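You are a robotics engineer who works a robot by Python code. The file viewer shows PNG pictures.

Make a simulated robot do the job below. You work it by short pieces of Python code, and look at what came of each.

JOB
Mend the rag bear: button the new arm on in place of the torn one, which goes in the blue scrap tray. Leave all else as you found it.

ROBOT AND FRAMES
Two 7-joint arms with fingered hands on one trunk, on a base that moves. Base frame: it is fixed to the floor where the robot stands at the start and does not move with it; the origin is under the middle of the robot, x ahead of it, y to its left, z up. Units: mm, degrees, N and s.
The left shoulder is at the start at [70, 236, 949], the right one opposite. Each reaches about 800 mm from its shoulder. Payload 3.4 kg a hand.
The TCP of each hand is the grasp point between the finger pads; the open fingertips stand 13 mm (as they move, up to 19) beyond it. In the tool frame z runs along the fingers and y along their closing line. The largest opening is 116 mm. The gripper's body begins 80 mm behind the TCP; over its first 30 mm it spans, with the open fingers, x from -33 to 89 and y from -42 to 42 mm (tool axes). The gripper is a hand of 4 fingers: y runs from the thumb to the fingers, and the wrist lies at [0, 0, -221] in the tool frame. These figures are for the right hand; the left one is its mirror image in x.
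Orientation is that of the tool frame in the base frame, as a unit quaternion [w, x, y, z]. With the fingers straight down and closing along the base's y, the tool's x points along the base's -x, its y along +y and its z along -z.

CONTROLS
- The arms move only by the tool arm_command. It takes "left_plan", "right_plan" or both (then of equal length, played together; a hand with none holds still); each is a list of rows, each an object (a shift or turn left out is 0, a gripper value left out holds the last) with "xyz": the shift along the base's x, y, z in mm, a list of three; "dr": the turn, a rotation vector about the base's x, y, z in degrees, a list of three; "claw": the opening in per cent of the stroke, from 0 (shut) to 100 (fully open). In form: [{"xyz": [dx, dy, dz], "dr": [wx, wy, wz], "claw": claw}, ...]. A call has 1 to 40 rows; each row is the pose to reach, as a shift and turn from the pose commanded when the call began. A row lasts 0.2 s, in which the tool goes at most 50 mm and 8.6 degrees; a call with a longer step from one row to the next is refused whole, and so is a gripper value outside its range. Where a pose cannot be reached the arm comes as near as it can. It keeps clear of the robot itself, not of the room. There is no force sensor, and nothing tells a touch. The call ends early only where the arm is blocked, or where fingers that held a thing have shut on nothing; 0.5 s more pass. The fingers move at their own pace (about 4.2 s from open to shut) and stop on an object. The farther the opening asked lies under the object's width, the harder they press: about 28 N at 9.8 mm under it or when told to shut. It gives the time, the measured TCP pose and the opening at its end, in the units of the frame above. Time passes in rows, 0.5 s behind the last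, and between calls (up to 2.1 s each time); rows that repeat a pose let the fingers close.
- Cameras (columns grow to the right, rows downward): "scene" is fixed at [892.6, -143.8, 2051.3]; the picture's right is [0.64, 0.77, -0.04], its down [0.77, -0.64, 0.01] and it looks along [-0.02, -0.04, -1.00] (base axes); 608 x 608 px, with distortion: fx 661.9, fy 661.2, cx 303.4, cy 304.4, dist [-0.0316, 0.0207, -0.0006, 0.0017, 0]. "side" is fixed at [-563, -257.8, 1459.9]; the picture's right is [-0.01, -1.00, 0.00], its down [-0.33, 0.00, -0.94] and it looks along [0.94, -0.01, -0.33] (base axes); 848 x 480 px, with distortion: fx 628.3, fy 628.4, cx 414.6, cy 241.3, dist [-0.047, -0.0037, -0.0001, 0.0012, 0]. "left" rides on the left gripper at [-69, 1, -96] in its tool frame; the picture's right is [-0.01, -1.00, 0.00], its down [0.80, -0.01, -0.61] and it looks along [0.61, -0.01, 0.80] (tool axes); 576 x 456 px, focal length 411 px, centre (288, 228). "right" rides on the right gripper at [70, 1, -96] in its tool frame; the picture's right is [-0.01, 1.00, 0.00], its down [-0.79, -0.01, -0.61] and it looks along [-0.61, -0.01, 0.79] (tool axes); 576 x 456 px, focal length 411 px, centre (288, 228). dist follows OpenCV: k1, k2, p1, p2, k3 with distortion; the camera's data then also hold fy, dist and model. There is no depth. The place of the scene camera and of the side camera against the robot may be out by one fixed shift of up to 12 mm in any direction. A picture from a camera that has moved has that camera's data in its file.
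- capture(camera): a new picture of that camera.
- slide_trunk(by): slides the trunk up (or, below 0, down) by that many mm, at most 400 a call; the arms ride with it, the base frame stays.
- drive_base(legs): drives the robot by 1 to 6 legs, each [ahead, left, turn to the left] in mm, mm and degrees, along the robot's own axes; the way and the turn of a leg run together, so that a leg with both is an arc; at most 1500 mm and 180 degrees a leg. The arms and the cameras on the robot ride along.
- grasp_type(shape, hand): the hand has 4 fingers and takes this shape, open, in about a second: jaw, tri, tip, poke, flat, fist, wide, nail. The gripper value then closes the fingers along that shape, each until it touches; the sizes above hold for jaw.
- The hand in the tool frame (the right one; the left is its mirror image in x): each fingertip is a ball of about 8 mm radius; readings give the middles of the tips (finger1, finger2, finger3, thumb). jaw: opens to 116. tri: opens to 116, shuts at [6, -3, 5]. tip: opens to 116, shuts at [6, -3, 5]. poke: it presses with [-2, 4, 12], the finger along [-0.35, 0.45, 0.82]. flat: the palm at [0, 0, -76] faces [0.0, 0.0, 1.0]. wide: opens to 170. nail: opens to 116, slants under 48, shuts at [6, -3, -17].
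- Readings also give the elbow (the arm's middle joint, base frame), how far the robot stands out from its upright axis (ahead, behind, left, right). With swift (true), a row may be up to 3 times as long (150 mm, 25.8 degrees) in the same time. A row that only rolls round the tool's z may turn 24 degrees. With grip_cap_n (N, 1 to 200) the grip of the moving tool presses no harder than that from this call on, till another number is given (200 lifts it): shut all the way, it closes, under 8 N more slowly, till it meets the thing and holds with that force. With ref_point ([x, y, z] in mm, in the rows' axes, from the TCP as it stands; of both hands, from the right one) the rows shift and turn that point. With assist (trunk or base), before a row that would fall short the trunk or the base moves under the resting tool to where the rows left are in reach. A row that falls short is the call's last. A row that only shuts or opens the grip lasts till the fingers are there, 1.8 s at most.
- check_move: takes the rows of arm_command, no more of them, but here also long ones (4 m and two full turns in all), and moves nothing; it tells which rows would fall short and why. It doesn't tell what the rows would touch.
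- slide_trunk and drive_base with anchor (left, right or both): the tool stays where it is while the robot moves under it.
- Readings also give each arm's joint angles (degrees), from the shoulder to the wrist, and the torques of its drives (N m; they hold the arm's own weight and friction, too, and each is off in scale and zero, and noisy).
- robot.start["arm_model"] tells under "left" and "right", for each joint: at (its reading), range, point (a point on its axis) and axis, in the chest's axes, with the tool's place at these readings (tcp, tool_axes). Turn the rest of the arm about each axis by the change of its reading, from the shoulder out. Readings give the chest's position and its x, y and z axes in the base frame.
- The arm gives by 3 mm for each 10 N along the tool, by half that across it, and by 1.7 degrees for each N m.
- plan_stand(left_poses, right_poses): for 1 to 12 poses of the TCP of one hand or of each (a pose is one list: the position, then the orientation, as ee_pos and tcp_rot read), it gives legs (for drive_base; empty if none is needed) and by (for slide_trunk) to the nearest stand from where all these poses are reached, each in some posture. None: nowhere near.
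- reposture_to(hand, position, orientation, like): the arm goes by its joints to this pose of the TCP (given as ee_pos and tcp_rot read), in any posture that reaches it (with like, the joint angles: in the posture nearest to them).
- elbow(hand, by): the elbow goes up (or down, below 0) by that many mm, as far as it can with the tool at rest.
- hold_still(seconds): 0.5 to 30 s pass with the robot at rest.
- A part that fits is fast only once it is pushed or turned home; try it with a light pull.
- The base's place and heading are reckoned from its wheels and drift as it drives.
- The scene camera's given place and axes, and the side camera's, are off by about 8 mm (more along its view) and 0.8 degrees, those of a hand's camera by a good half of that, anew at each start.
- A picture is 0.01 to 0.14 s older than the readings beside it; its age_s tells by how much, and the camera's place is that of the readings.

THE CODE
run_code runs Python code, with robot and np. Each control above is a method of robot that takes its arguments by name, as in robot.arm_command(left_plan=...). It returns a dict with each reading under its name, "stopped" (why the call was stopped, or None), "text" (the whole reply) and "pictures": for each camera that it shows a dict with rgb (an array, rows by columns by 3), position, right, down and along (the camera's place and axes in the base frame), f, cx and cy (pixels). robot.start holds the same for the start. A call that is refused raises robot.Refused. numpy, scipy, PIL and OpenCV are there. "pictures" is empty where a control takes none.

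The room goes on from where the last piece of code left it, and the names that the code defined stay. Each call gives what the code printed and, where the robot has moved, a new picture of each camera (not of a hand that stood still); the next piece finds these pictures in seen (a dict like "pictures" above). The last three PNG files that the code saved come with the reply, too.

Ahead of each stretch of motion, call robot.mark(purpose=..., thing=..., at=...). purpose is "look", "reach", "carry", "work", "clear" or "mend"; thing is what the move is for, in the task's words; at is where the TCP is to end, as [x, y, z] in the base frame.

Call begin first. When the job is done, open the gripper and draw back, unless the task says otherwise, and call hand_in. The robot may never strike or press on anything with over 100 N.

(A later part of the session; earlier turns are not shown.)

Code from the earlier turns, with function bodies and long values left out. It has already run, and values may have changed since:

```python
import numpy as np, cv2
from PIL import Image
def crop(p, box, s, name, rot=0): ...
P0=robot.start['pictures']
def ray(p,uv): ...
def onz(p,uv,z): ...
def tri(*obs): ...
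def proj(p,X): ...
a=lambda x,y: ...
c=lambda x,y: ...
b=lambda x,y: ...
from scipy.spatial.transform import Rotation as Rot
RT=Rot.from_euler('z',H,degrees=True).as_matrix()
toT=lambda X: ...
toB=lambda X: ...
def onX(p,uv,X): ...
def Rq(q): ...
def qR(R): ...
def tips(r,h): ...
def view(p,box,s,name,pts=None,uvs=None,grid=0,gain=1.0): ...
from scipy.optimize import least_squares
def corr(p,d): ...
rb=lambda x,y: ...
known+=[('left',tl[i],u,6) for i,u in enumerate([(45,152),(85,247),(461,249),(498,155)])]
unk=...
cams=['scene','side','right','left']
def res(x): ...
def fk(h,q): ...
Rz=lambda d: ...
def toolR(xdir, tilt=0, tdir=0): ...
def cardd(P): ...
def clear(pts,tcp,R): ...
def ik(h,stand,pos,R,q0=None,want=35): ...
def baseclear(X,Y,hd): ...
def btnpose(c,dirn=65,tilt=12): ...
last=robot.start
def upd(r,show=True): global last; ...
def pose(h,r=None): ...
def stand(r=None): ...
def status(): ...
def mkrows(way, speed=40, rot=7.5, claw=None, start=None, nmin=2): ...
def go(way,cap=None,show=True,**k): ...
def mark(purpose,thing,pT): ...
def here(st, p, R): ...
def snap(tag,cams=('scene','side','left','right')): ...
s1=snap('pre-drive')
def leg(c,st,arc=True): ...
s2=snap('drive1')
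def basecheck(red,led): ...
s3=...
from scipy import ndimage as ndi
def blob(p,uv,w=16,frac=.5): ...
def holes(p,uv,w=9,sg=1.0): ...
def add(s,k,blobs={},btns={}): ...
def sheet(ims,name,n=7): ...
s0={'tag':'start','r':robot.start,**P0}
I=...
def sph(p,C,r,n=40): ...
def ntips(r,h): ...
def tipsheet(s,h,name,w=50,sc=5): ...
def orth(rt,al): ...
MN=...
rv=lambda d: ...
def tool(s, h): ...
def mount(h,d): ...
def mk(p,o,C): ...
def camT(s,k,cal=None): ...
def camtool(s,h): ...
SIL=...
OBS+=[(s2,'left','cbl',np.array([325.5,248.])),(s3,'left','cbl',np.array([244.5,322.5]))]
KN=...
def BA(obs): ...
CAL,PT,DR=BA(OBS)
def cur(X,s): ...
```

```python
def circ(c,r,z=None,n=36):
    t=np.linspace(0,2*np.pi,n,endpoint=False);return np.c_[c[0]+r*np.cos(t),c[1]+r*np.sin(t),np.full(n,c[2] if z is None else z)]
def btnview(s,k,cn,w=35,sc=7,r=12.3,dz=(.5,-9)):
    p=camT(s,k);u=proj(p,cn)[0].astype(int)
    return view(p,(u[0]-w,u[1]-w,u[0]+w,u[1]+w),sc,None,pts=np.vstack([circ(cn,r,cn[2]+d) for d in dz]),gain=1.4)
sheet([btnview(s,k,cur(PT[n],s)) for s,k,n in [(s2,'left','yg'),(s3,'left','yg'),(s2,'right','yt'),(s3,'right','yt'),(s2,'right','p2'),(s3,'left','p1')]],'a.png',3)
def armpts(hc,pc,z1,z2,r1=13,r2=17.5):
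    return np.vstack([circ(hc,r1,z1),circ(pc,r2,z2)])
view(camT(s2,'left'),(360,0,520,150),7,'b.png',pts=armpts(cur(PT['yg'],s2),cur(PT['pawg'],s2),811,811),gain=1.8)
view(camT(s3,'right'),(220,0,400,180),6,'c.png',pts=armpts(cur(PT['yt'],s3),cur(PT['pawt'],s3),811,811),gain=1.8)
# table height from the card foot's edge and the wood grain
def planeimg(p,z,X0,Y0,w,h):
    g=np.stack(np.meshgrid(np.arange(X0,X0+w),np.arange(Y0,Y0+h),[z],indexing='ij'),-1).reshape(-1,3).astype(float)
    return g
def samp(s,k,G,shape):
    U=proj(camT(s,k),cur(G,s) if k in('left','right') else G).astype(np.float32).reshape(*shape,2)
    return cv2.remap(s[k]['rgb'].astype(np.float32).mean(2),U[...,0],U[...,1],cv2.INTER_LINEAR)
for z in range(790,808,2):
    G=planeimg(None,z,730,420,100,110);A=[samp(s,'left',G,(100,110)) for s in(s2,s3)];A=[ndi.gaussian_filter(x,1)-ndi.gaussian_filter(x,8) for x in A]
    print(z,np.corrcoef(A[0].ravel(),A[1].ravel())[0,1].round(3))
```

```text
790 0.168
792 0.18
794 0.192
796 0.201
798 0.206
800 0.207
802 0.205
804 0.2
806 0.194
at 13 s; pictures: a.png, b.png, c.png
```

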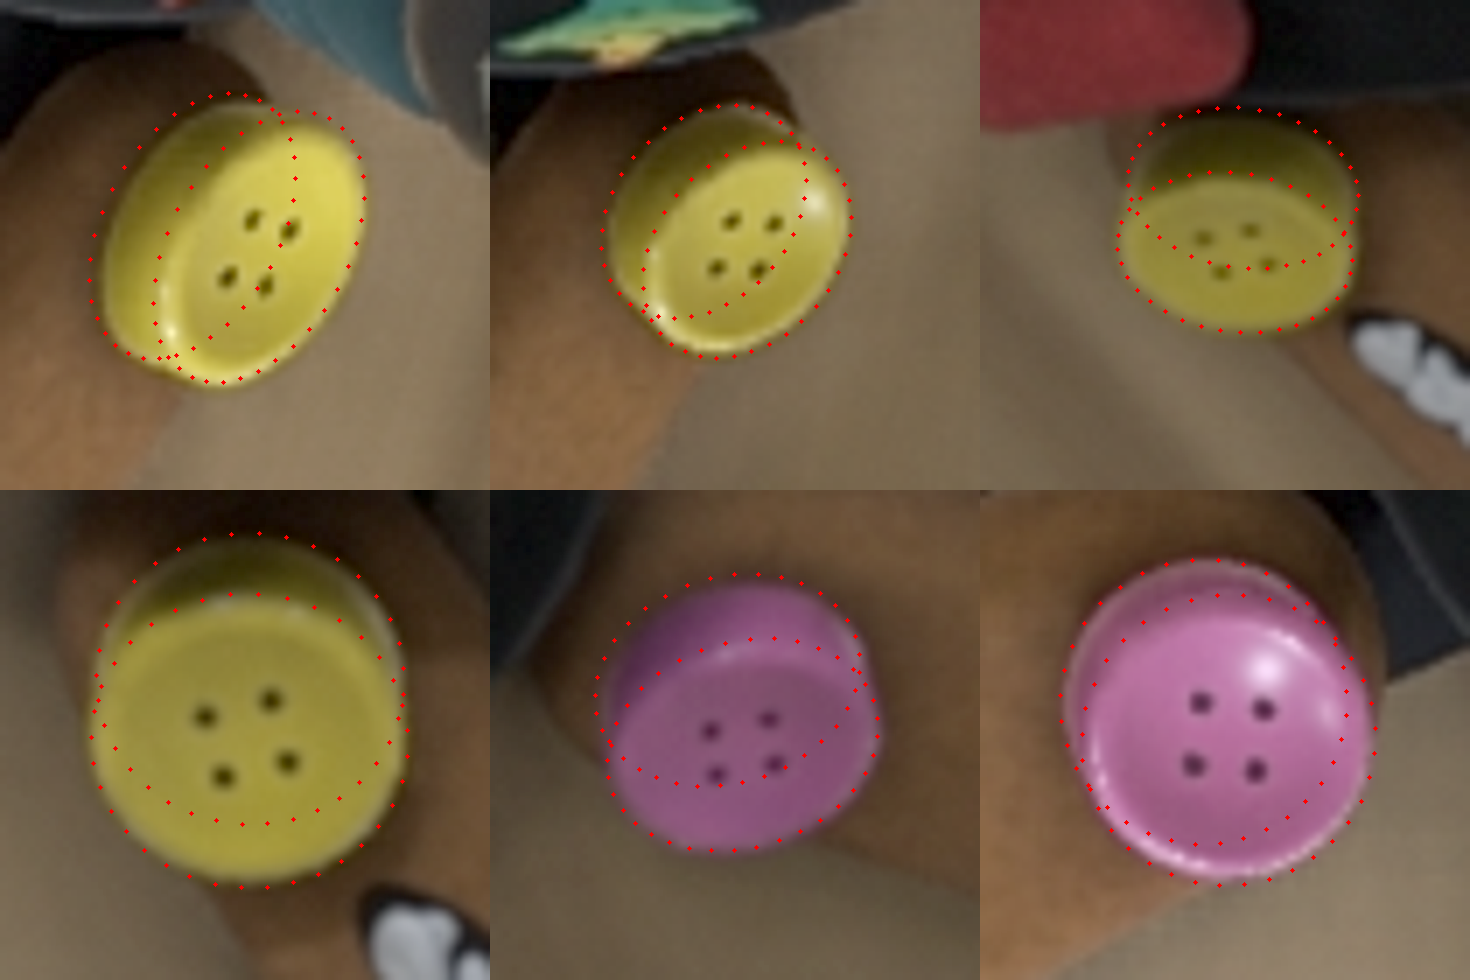

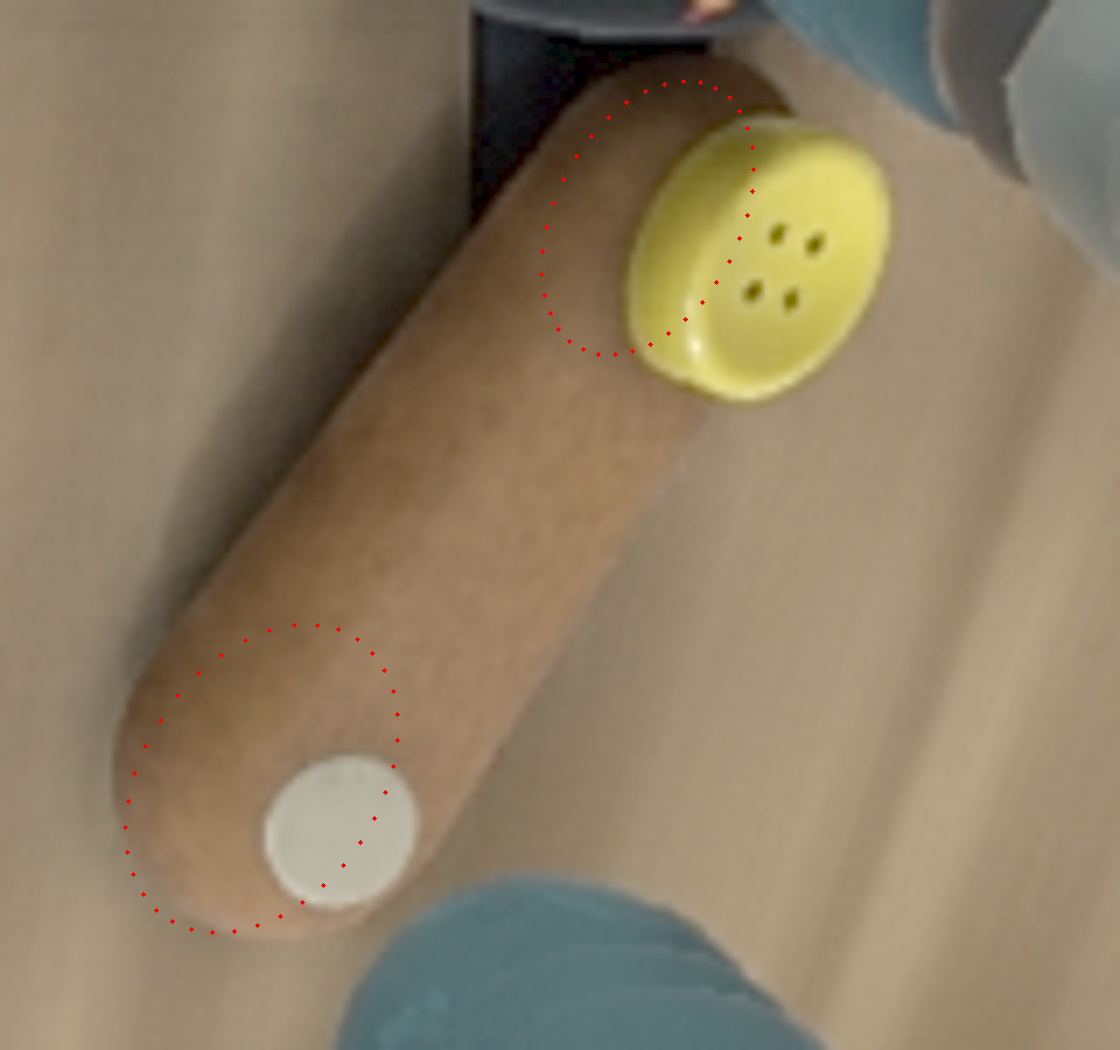

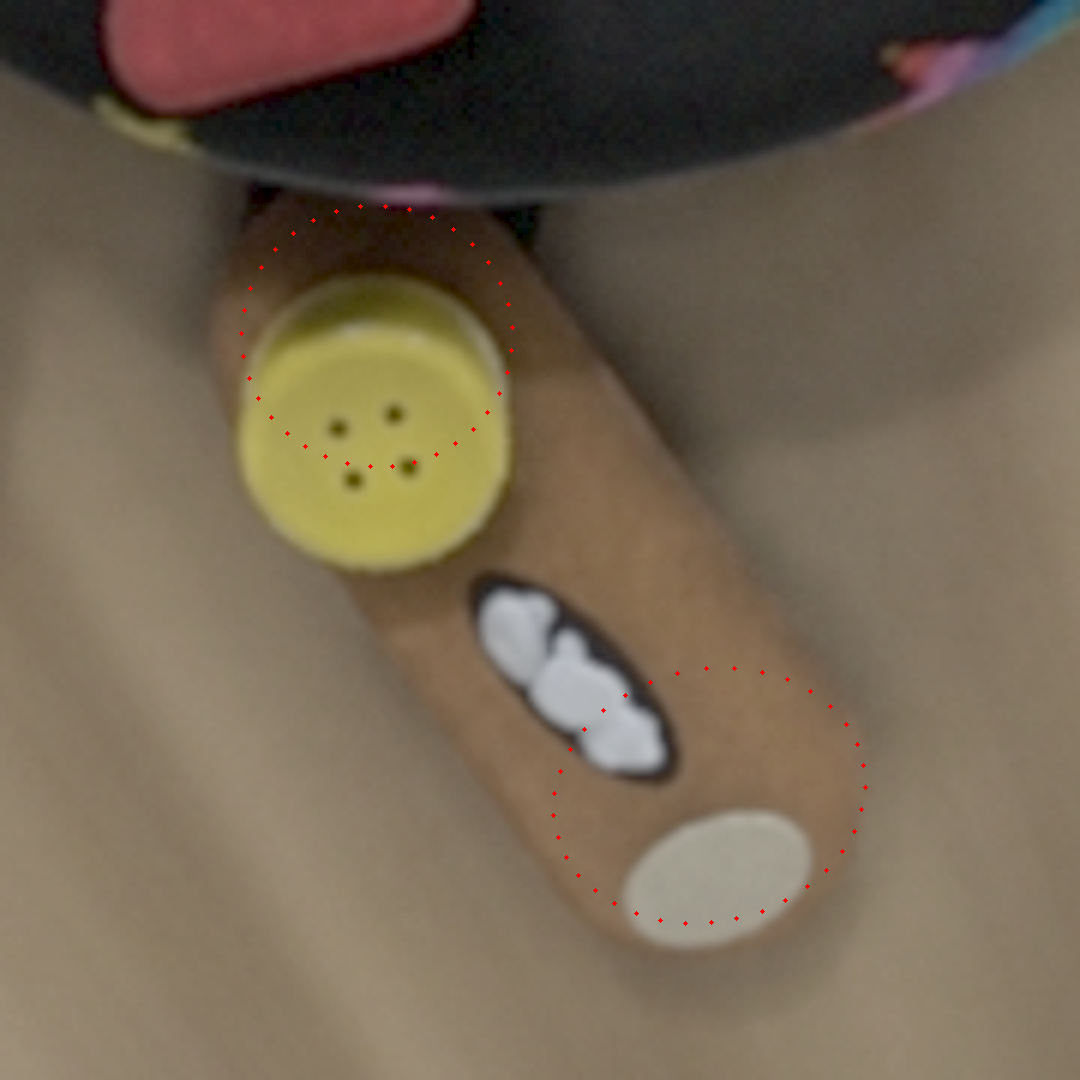

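```python
B=cur(PT['yt'],s3);print(B)
Rg=btnpose([B[0],B[1],826.5],75,18)
RL=toolR(290,40,20)
low=min((RL@[0,y,5])[2] for y in(8,-8))-8
Lh=(np.array([868,669,842.8-low]),RL);print(Lh[0],Rg[0])
up=lambda P,d:(P[0]+[0,0,d],P[1])
print(ik('left',stand(),*up(Lh,25),last['left_joint angles'],want=-100),ik('right',stand(),*up(Rg,25),last['right_joint angles'],want=-100),sep='\n')
mark('reach','yellow button on the torn arm',up(Rg,25)[0])
go({'left':[up(Lh,25)],'right':[up(Rg,25)]},claw={'left':0,'right':35},speed=14,nmin=12)
s4=snap('hover');s4['st']=2
print(last['right_fingertips'],last['left_fingertips'],last['stands out'])
view(camT(s4,'right'),(160,20,420,320),4,'a.png',pts=np.vstack([circ(B,12.2,831.5),[B]]),gain=1.6,grid=20)
```

```text
[951.36 721.32 831.16]
[868.   669.   859.77] [955.64 737.29 837.13]
{'err': 0.0, 'q': array([ 107.,   16., -120.,  118., -130.,   68.,  110.]), 'elbow': array([ 617.,  859., 1204.]), 'sh': array([ 406.,  696., 1138.]), 'cl': array([179.,  55., 374.])}
{'err': 0.0, 'q': array([  98.,    7., -116.,   67.,  -74.,   53.,   97.]), 'elbow': array([ 867.,  389., 1164.]), 'sh': array([ 618.,  274., 1138.]), 'cl': array([ 98., 177., 253.])}
t 16.2 stand [ 451.94  455.03   26.8  1137.3 ]
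  left [868.1 668.2 885.2] xdir -70.2 z [ 0.61  0.21 -0.77] w 0.0 elbow [ 620.  846. 1227.] q [ 112.   13. -124.  119. -129.   64.  114.]
  right [954.4 737.6 862.7] xdir -105.1 z [ 0.08  0.3  -0.95] w 41.2 elbow [ 870.  386. 1167.] q [  99.    8. -116.   69.  -75.   53.   99.]
[[19.3, 28.1, 3.6], [-18.9, 28.4, 4.0], [-20.1, -28.1, 5.1], [19.5, -28.1, 3.4]] [[-19.4, 9.9, 5.4], [18.5, 10.3, 4.9], [19.1, -9.7, 5.5], [-18.2, -5.0, 4.7]] [635.0, 263.0, 343.0, 325.0]
at 16 s; pictures: scene, right, left, side, a.png
```

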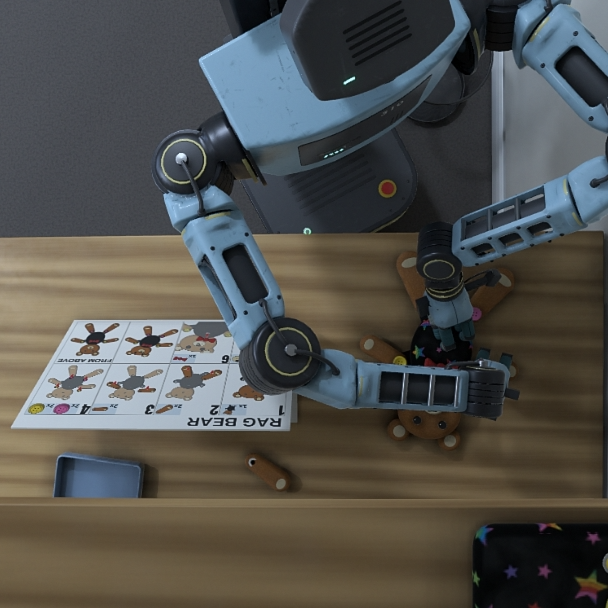

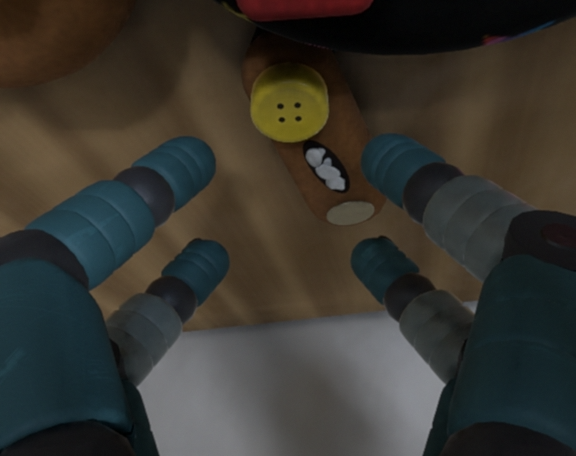

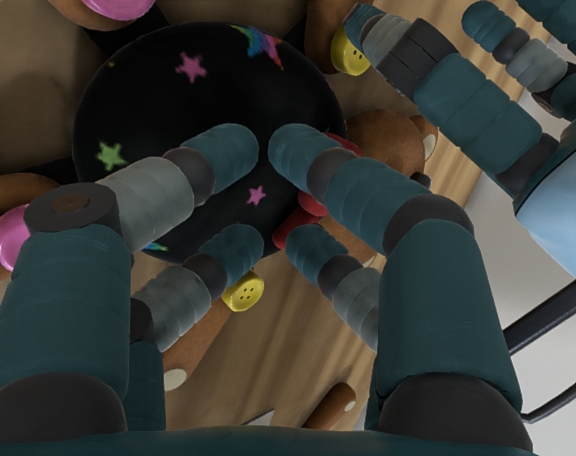

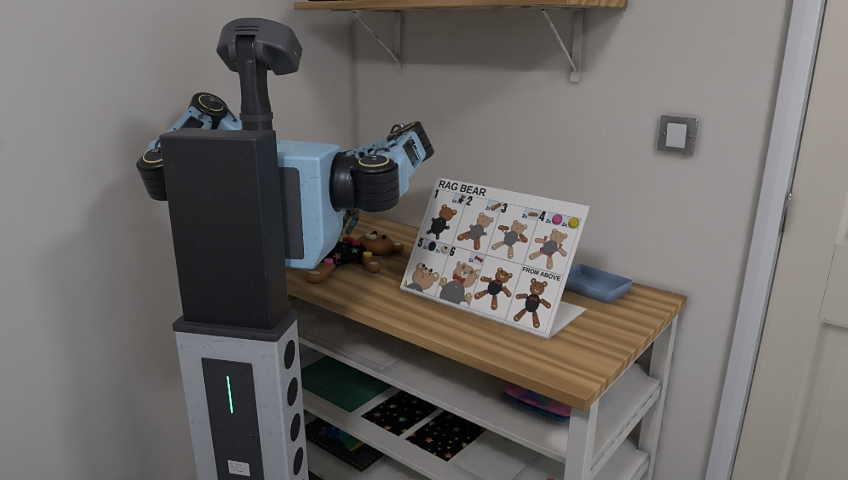

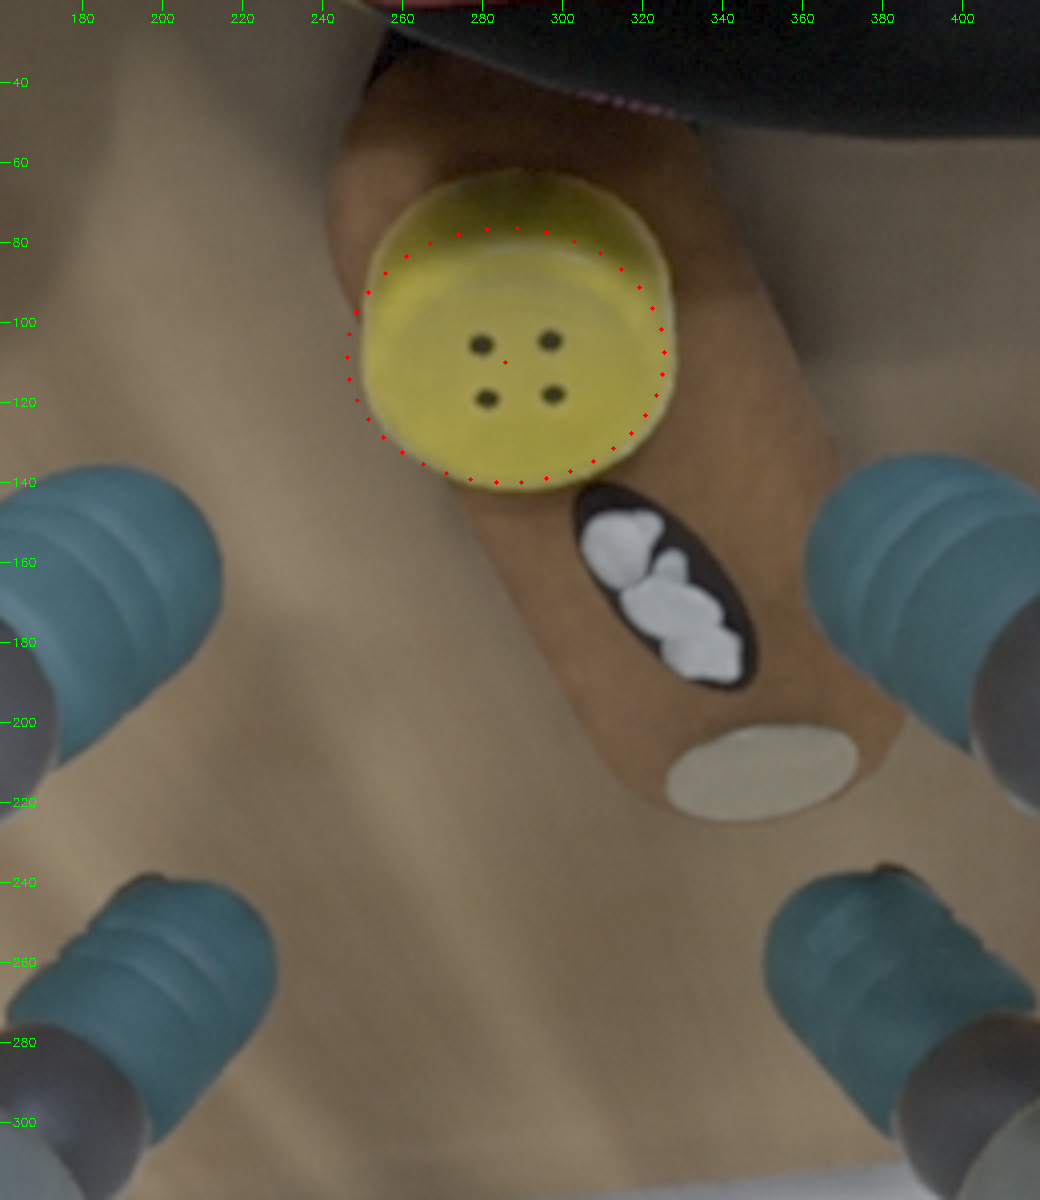

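```python
I=add(s4,'right',{'pawt':(350,212,30)},{'yt':(289,112,14,1.6)})
I+=add(s4,'left',{'spink':(256,195,14),'sg2':(110,156,20),'pawg':(175,379,16)},{'yg':(246,294,8)})
SIL.append(('right',40.8,4.2,[(360.3,132.7),(350.3,237.2),(228.6,239.3),(215,135.6)]))
sheet(I,'a.png')
CAL,PT,DR=BA(OBS)
for n in ('yt','pawt','spink','sg1','yg'):print(n,PT[n],cur(PT[n],s4))
ub=[o[3] for o in OBS if o[0] is s4 and o[2]=='yt'][0]
B=onz(camT(s4,'right'),ub,PT['yt'][2]);p,R=s4['rightT'];pc=p+R@[19,0,4.5]
print(B,pc,B-[0,0,4.7]-pc,s4['leftT'][0])
def jac(h,r):
    q=np.array(r[h+'_joint angles']);p,R,_=fk(h,q);J=np.zeros((3,7))
    for i in range(7):
        d=q.copy();d[i]+=.01;J[:,i]=(fk(h,d)[0]-p)/np.radians(.01)/1000
    return Rz(stand(r)[2])@J
def force(h,r0,r1):
    dt=np.array(r1[h+'_joint torques'])-r0[h+'_joint torques'];return np.linalg.lstsq(jac(h,r1).T,dt,rcond=None)[0]
for i in range(3):
    rr=robot.capture(camera='side');print(rr.get('t'),rr.get('left_joint torques'),rr.get('right_ee_pos'))
print(last['left_joint torques'],last['right_joint torques'])
```

```text
cost 32.74494496024316 131 nuis [ 0.78  0.13 -0.22]
scene [ 0.39  0.58 18.26 -0.79  0.59  0.49] [5.56 4.41 3.72 0.22 0.28 0.17]
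side [-3.38 15.53 -2.03 -0.08 -0.45 -0.09] [4.32 3.87 3.9  0.15 0.18 0.19]
right [-0.06 -3.3  -4.61 -0.34 -0.08  0.28] [0.47 0.71 0.87 0.14 0.18 0.13]
left [  5.43  -0.43 -11.33  -0.8   -0.1    0.06] [0.61 0.82 0.86 0.22 0.21 0.13]
{1: array([ 4.5 , -0.09,  0.03,  0.  , -0.  , -0.23]), 2: array([ 7.46, -0.28, -0.02, -0.  ,  0.  , -0.23])}
yt [942.07 723.37 831.79] [950.57 721.16 831.75]
pawt [932.45 787.62 826.55] [941.21 785.45 826.51]
spink [890.44 654.66 843.14] [898.67 652.65 843.11]
sg1 [849.7  672.27 842.93] [858.01 670.42 842.89]
yg [914.29 586.21 831.14] [922.26 584.11 831.11]
[950.34 721.54 831.79] [950.9  721.88 852.61] [ -0.56  -0.34 -25.52] [867.52 668.31 885.26]
None None None
None None None
None None None
[9.49, 1.56, 4.17, -2.79, -0.54, 0.42, -0.01] [13.98, 2.68, 6.47, -2.43, -0.23, -0.44, 0.15]
at 16 s; pictures: a.png
```

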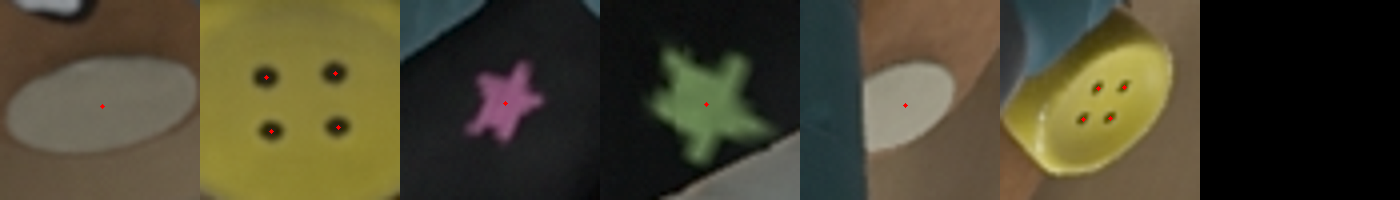

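```python
OBS=[o for o in OBS if not(o[0] is s4 and o[2]=='pawg')]
def rel(n=4,claw=None,cap=None,show=True,dr={},**mv):
    t=np.arange(1,n+1)/n;s=.4*t+.6*(3*t**2-2*t**3);kw={}
    for h,d in mv.items():
        kw[h+'_plan']=[{'xyz':(toB(d)*u).tolist(),'dr':(toB(dr.get(h,[0,0,0]))*u).tolist(),**({'claw':claw[h]} if claw and h in claw else {})} for u in s]
    if cap:kw['grip_cap_n']=cap
    return upd(robot.arm_command(**kw),show)
r4=last
mark('reach','yellow button on the torn arm',Rg[0])
rel(5,left=[0,0,-26.3],right=[-.5,-.3,-25.3])
s5=snap('at button');s5['st']=2
print(force('left',r4,last),force('right',r4,last),last['left_fingertips'],last['right_fingertips'],tool(s5,'left')[0],tool(s5,'right')[0])
c5=camT(s5,'right');p,R=s5['rightT'];hs=holes(s5['right'],proj(c5,B)[0],18,2);B5=onz(c5,hs.mean(0),B[2]);print(hs,B5,R.T@(B5-[0,0,4.7]-p))
view(c5,(160,80,420,320),4,'a.png',pts=np.vstack([circ(B,12.2,832.2),[B]]),gain=1.6,grid=20)
```

```text
t 17.8 stand [ 452.01  455.09   26.8  1137.3 ]
  left [866.4 669.5 858.4] xdir -69.7 z [ 0.6   0.22 -0.77] w 0.0 elbow [ 627.  845. 1205.] q [ 108.   11. -126.  117. -133.   65.  117.]
  right [954.4 737.6 836. ] xdir -105.1 z [ 0.08  0.3  -0.95] w 41.2 elbow [ 869.  392. 1154.] q [  96.    7. -117.   68.  -77.   50.   99.]
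[-0.87 -0.89 -1.61] [ 0.26  1.84 -1.95] [[-18.3, 6.7, 3.7], [19.2, 6.0, 4.3], [19.1, -6.2, 3.9], [-19.5, -4.8, 3.5]] [[19.3, 28.1, 3.6], [-18.9, 28.4, 4.0], [-20.1, -28.1, 5.1], [19.5, -28.1, 3.4]] [866.73 669.   859.04] [954.7  737.94 836.3 ]
[[274.72 168.64]
 [294.08 167.59]
 [276.48 181.38]
 [295.15 180.48]] [950.71 720.17 831.79] [20.16 -0.78  3.13]
at 18 s; pictures: scene, right, left, side, a.png
```

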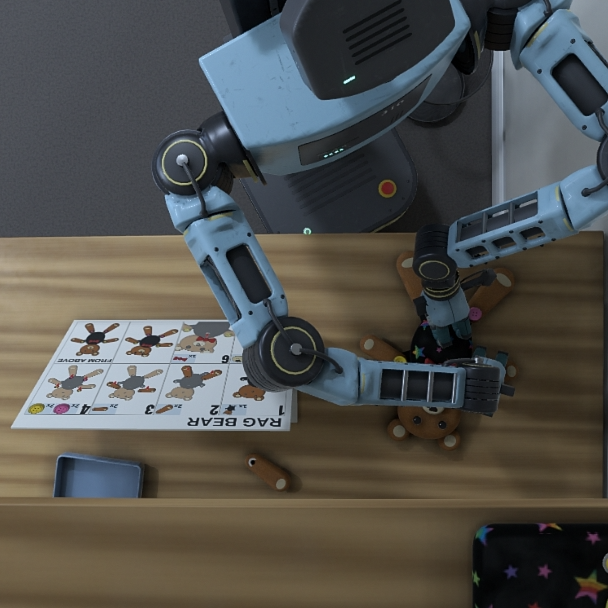

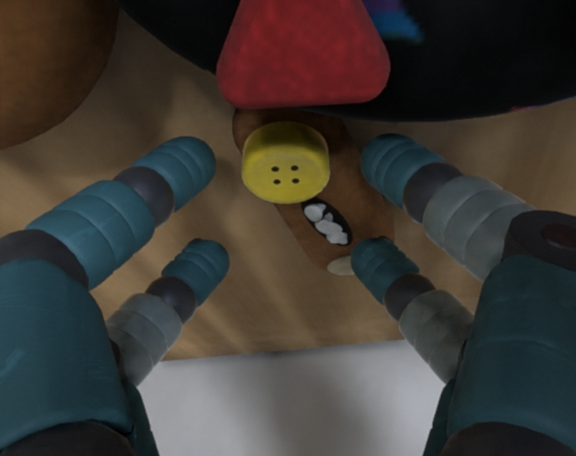

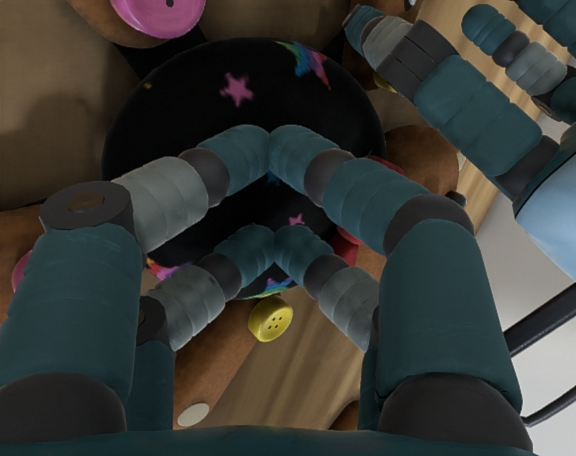

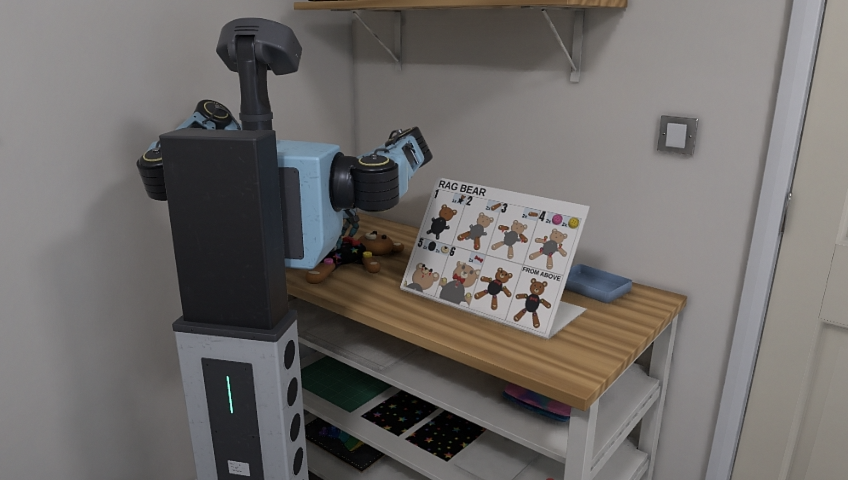

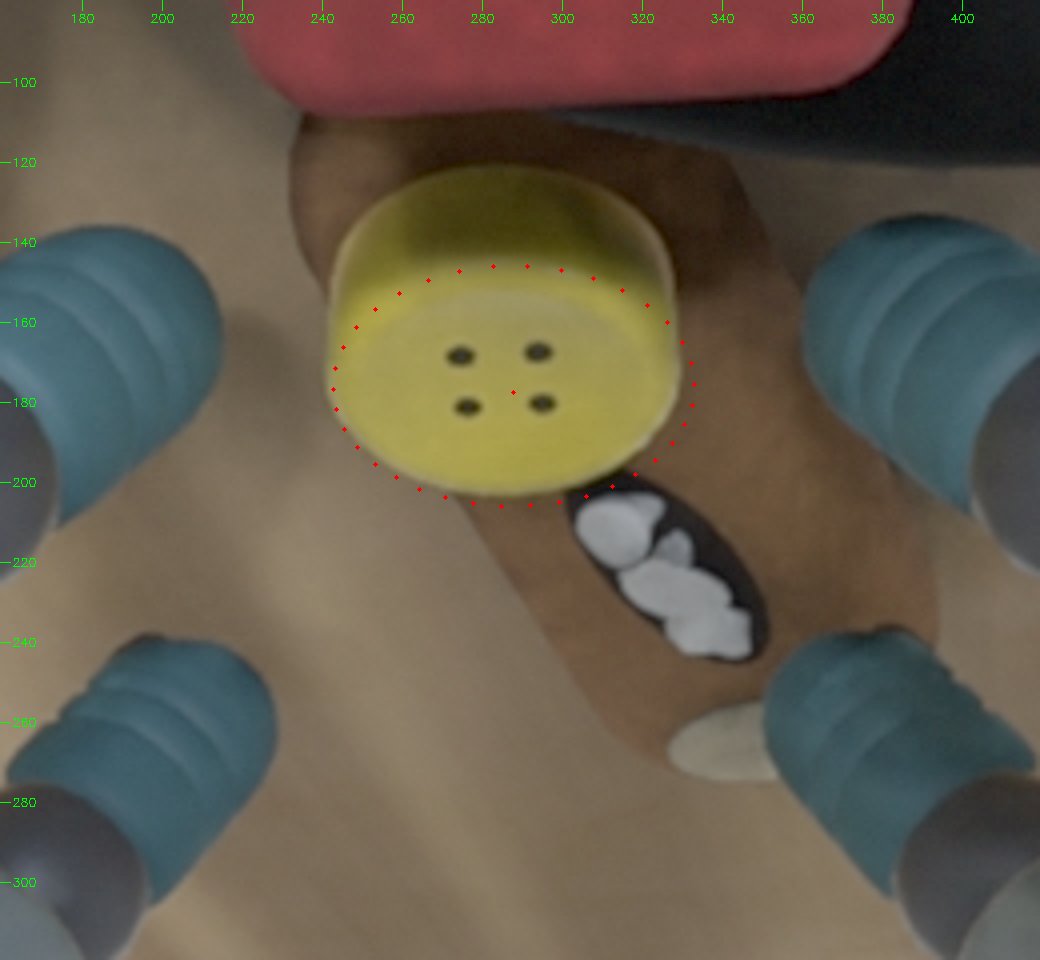

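```python
r5=last
mark('work','yellow button on the torn arm',Rg[0])
rel(7,left=[0,0,-3.2],right=[0,0,0],claw={'right':12})
s6=snap('pinched');s6['st']=2
print(force('left',r5,last),force('right',r5,last),last['left_fingertips'],last['right_fingertips'],tool(s6,'left')[0],tool(s6,'right')[0])
view(s6['right'],(160,80,420,320),4,'a.png',gain=1.6,grid=20)
```

```text
t 20.2 stand [ 452.01  455.09   26.8  1137.  ]
  left [866.5 667.7 857. ] xdir -69.8 z [ 0.61  0.22 -0.76] w 0.9 elbow [ 629.  839. 1210.] q [ 108.   11. -127.  117. -133.   64.  118.]
  right [954.3 737.4 835.9] xdir -105.1 z [ 0.08  0.3  -0.95] w 18.9 elbow [ 869.  392. 1154.] q [  96.    7. -117.   68.  -77.   50.   99.]
[ 0.5   0.1  -2.85] [-1.08 -1.09  2.84] [[-19.3, 4.9, 2.6], [17.9, 4.4, 3.1], [18.9, -7.8, 3.8], [-19.0, -6.1, 4.1]] [[19.2, 17.0, 4.1], [-19.2, 6.2, -0.2], [-18.5, -5.7, 0.0], [18.7, -16.9, 4.0]] [866.92 668.19 857.18] [954.6  737.74 836.2 ]
at 20 s; pictures: scene, right, side, a.png
```

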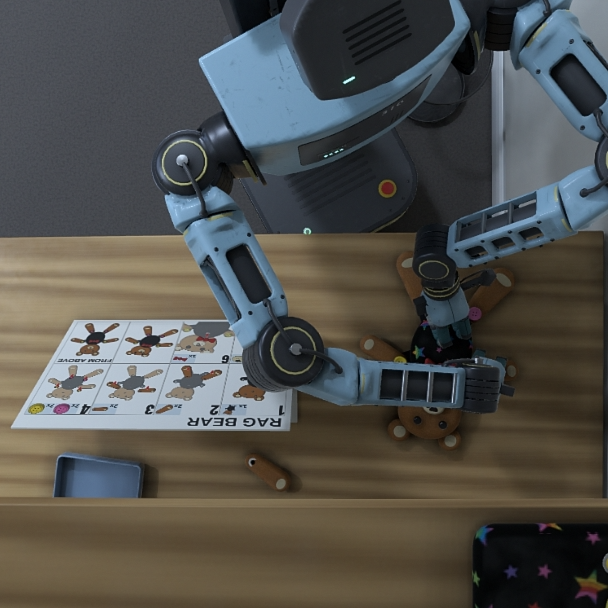

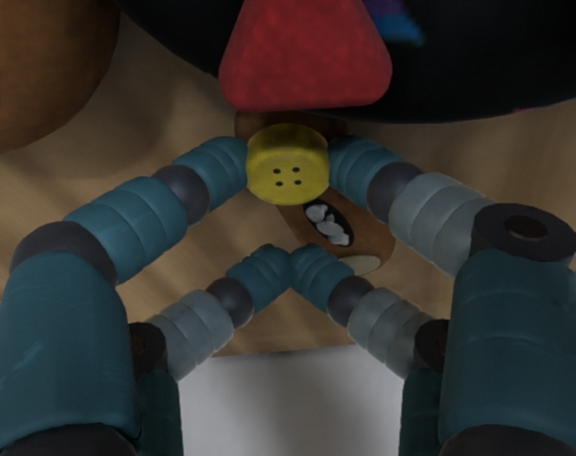

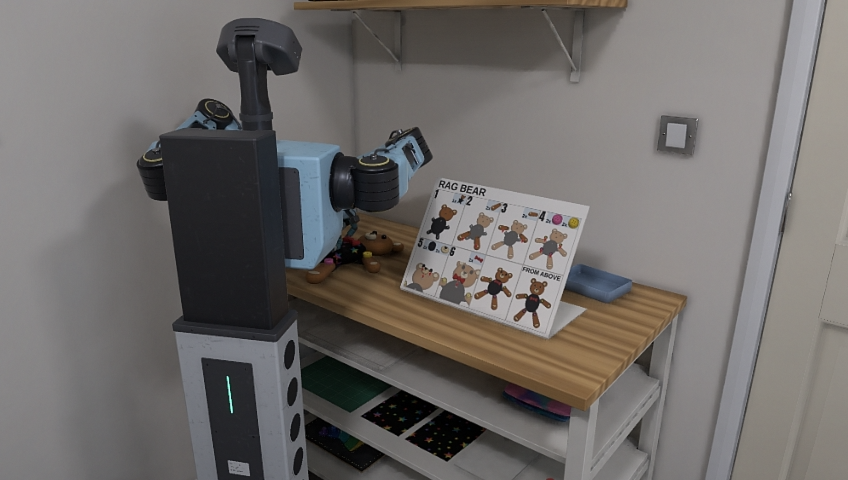

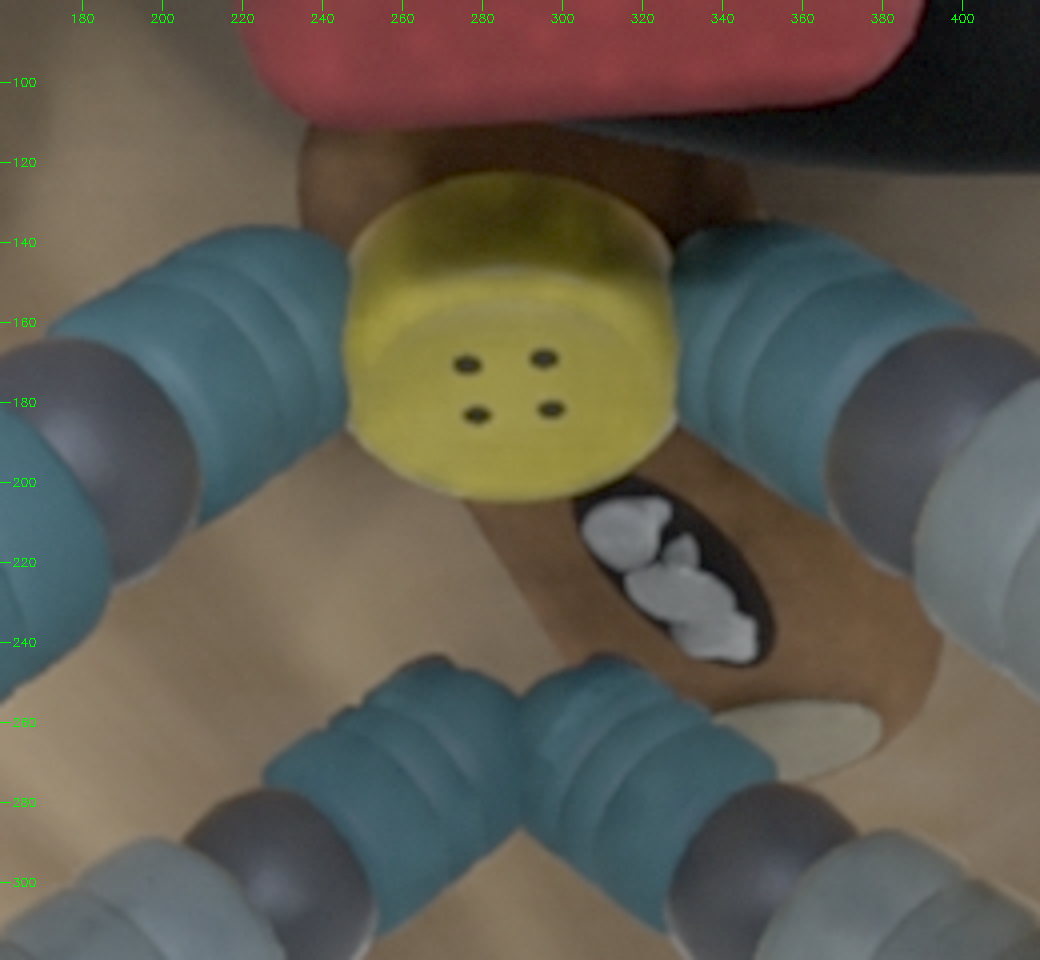

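```python
r6=last
mark('work','yellow button on the torn arm',Rg[0]+[0,0,12])
rel(7,left=[0,0,-1.5],right=[0,0,12])
s7=snap('pulled');s7['st']=2
print(force('left',r4,last),force('right',r6,last),last['left_fingertips'],last['right_fingertips'],tool(s7,'left')[0],tool(s7,'right')[0])
view(s7['right'],(160,50,420,290),4,'a.png',gain=1.6,grid=20)
```

```text
t 22.1 stand [ 451.94  455.03   26.8  1137.9 ]
  left [866.2 667.9 855.7] xdir -69.9 z [ 0.61  0.22 -0.77] w 3.7 elbow [ 630.  842. 1208.] q [ 108.   10. -127.  117. -133.   64.  118.]
  right [953.5 736.9 849.8] xdir -105.2 z [ 0.08  0.3  -0.95] w 18.6 elbow [ 870.  388. 1160.] q [  97.    8. -117.   68.  -76.   52.   99.]
[ 0.25  1.19 -5.22] [ 1.22  0.12 -2.17] [[-18.6, 5.1, 1.8], [19.0, 4.4, 2.0], [18.3, -9.8, 4.2], [-18.5, -7.8, 3.2]] [[19.2, 17.0, 4.1], [-19.2, 6.2, -0.2], [-18.5, -5.7, 0.0], [18.7, -16.9, 4.0]] [866.66 668.29 856.02] [954.01 737.12 850.23]
at 22 s; pictures: scene, right, side, a.png
```

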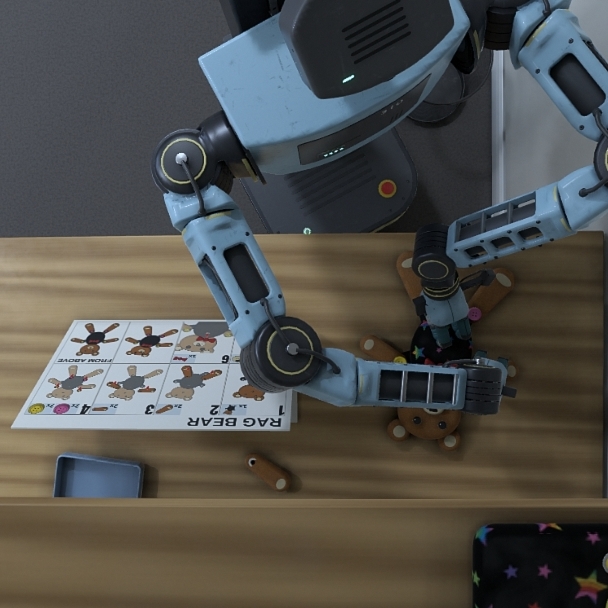

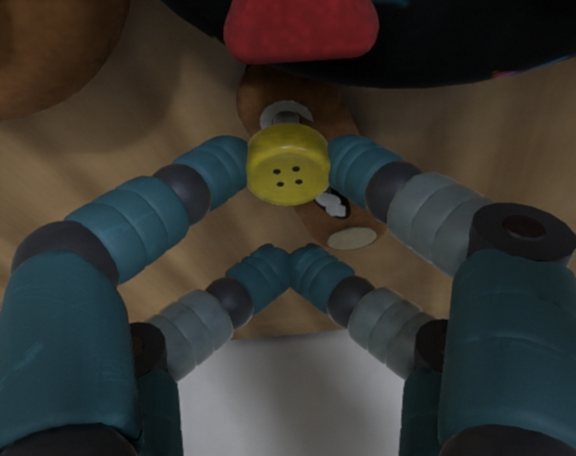

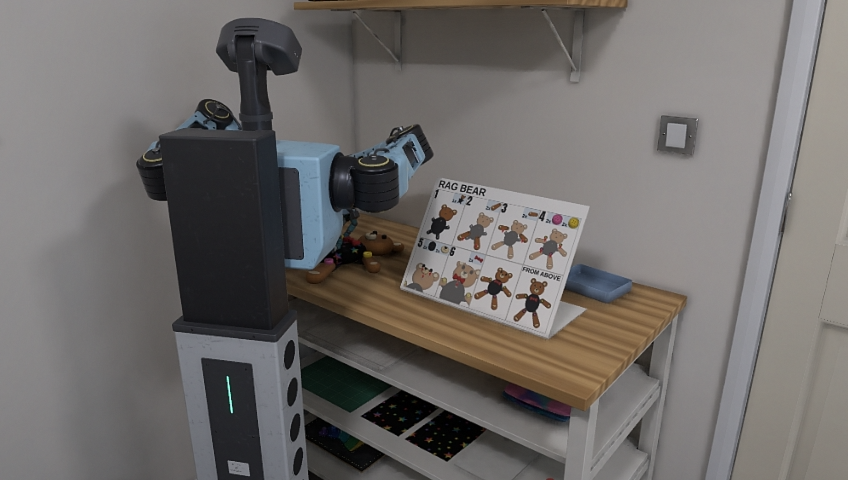

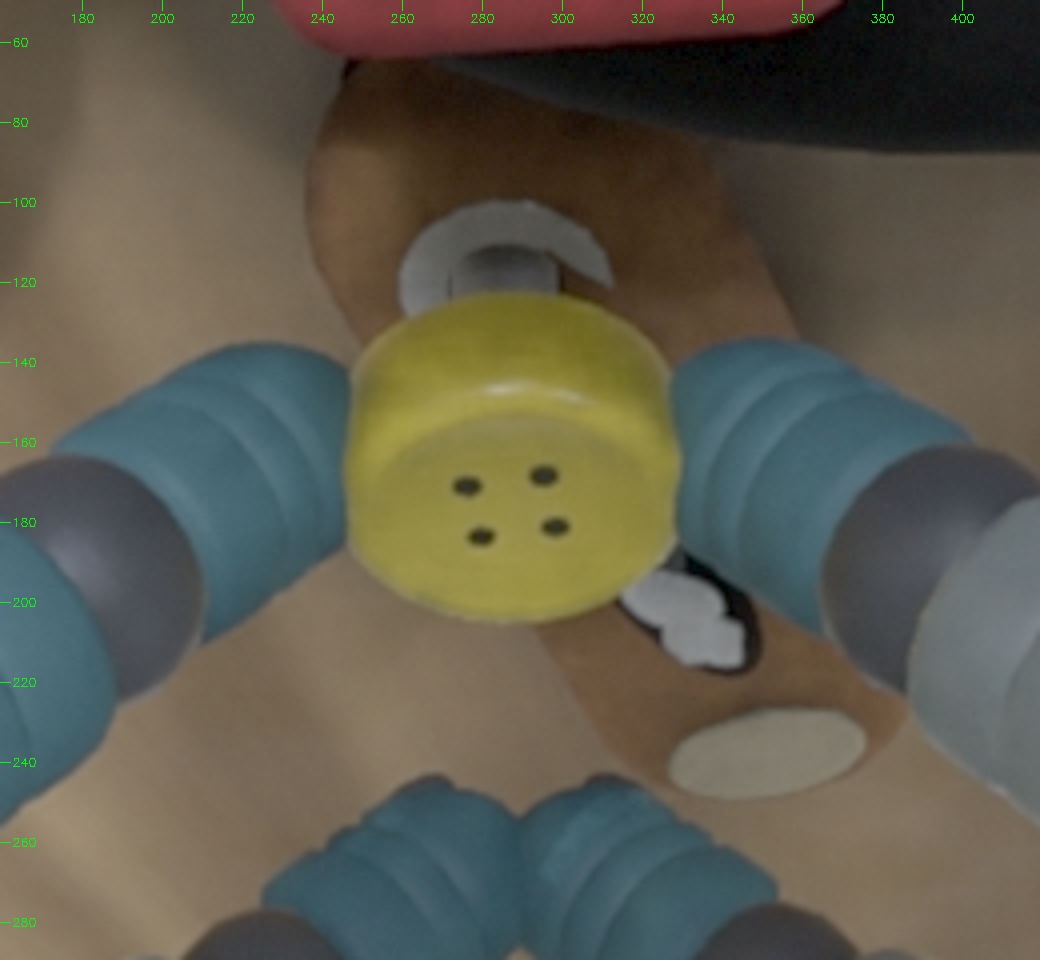

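```python
mark('carry','yellow button',Rg[0]+[0,0,38])
rel(5,right=[0,0,25])
s8=snap('lifted');s8['st']=2
print(tool(s8,'right')[0]);
for s in(s6,s7,s8):print(holes(s['right'],(287,176),18,2))
view(s8['right'],(160,0,420,240),4,'a.png',gain=1.6,grid=20)
view(s8['left'],(280,0,520,200),5,'b.png',gain=1.6,grid=20)
```

```text
t 23.7 stand [ 451.94  455.03   26.8  1137.9 ]
  left [866.2 667.9 855.7] xdir -69.9 z [ 0.61  0.22 -0.77] w 3.8 elbow [ 630.  842. 1208.] q [ 108.   10. -127.  117. -133.   64.  118.]
  right [954.2 736.2 872.4] xdir -105.2 z [ 0.08  0.3  -0.95] w 18.7 elbow [ 871.  384. 1172.] q [ 100.    9. -115.   70.  -75.   54.   99.]
[955.04 736.56 873.  ]
[[278.83 183.39]
 [276.36 170.73]
 [295.54 169.21]
 [297.42 182.01]]
[[279.89 183.77]
 [276.43 171.13]
 [295.5  168.46]
 [298.43 181.39]]
[[279.96 183.87]
 [276.47 171.23]
 [295.55 168.58]
 [298.5  181.5 ]]
at 24 s; pictures: scene, right, side, a.png, b.png
```

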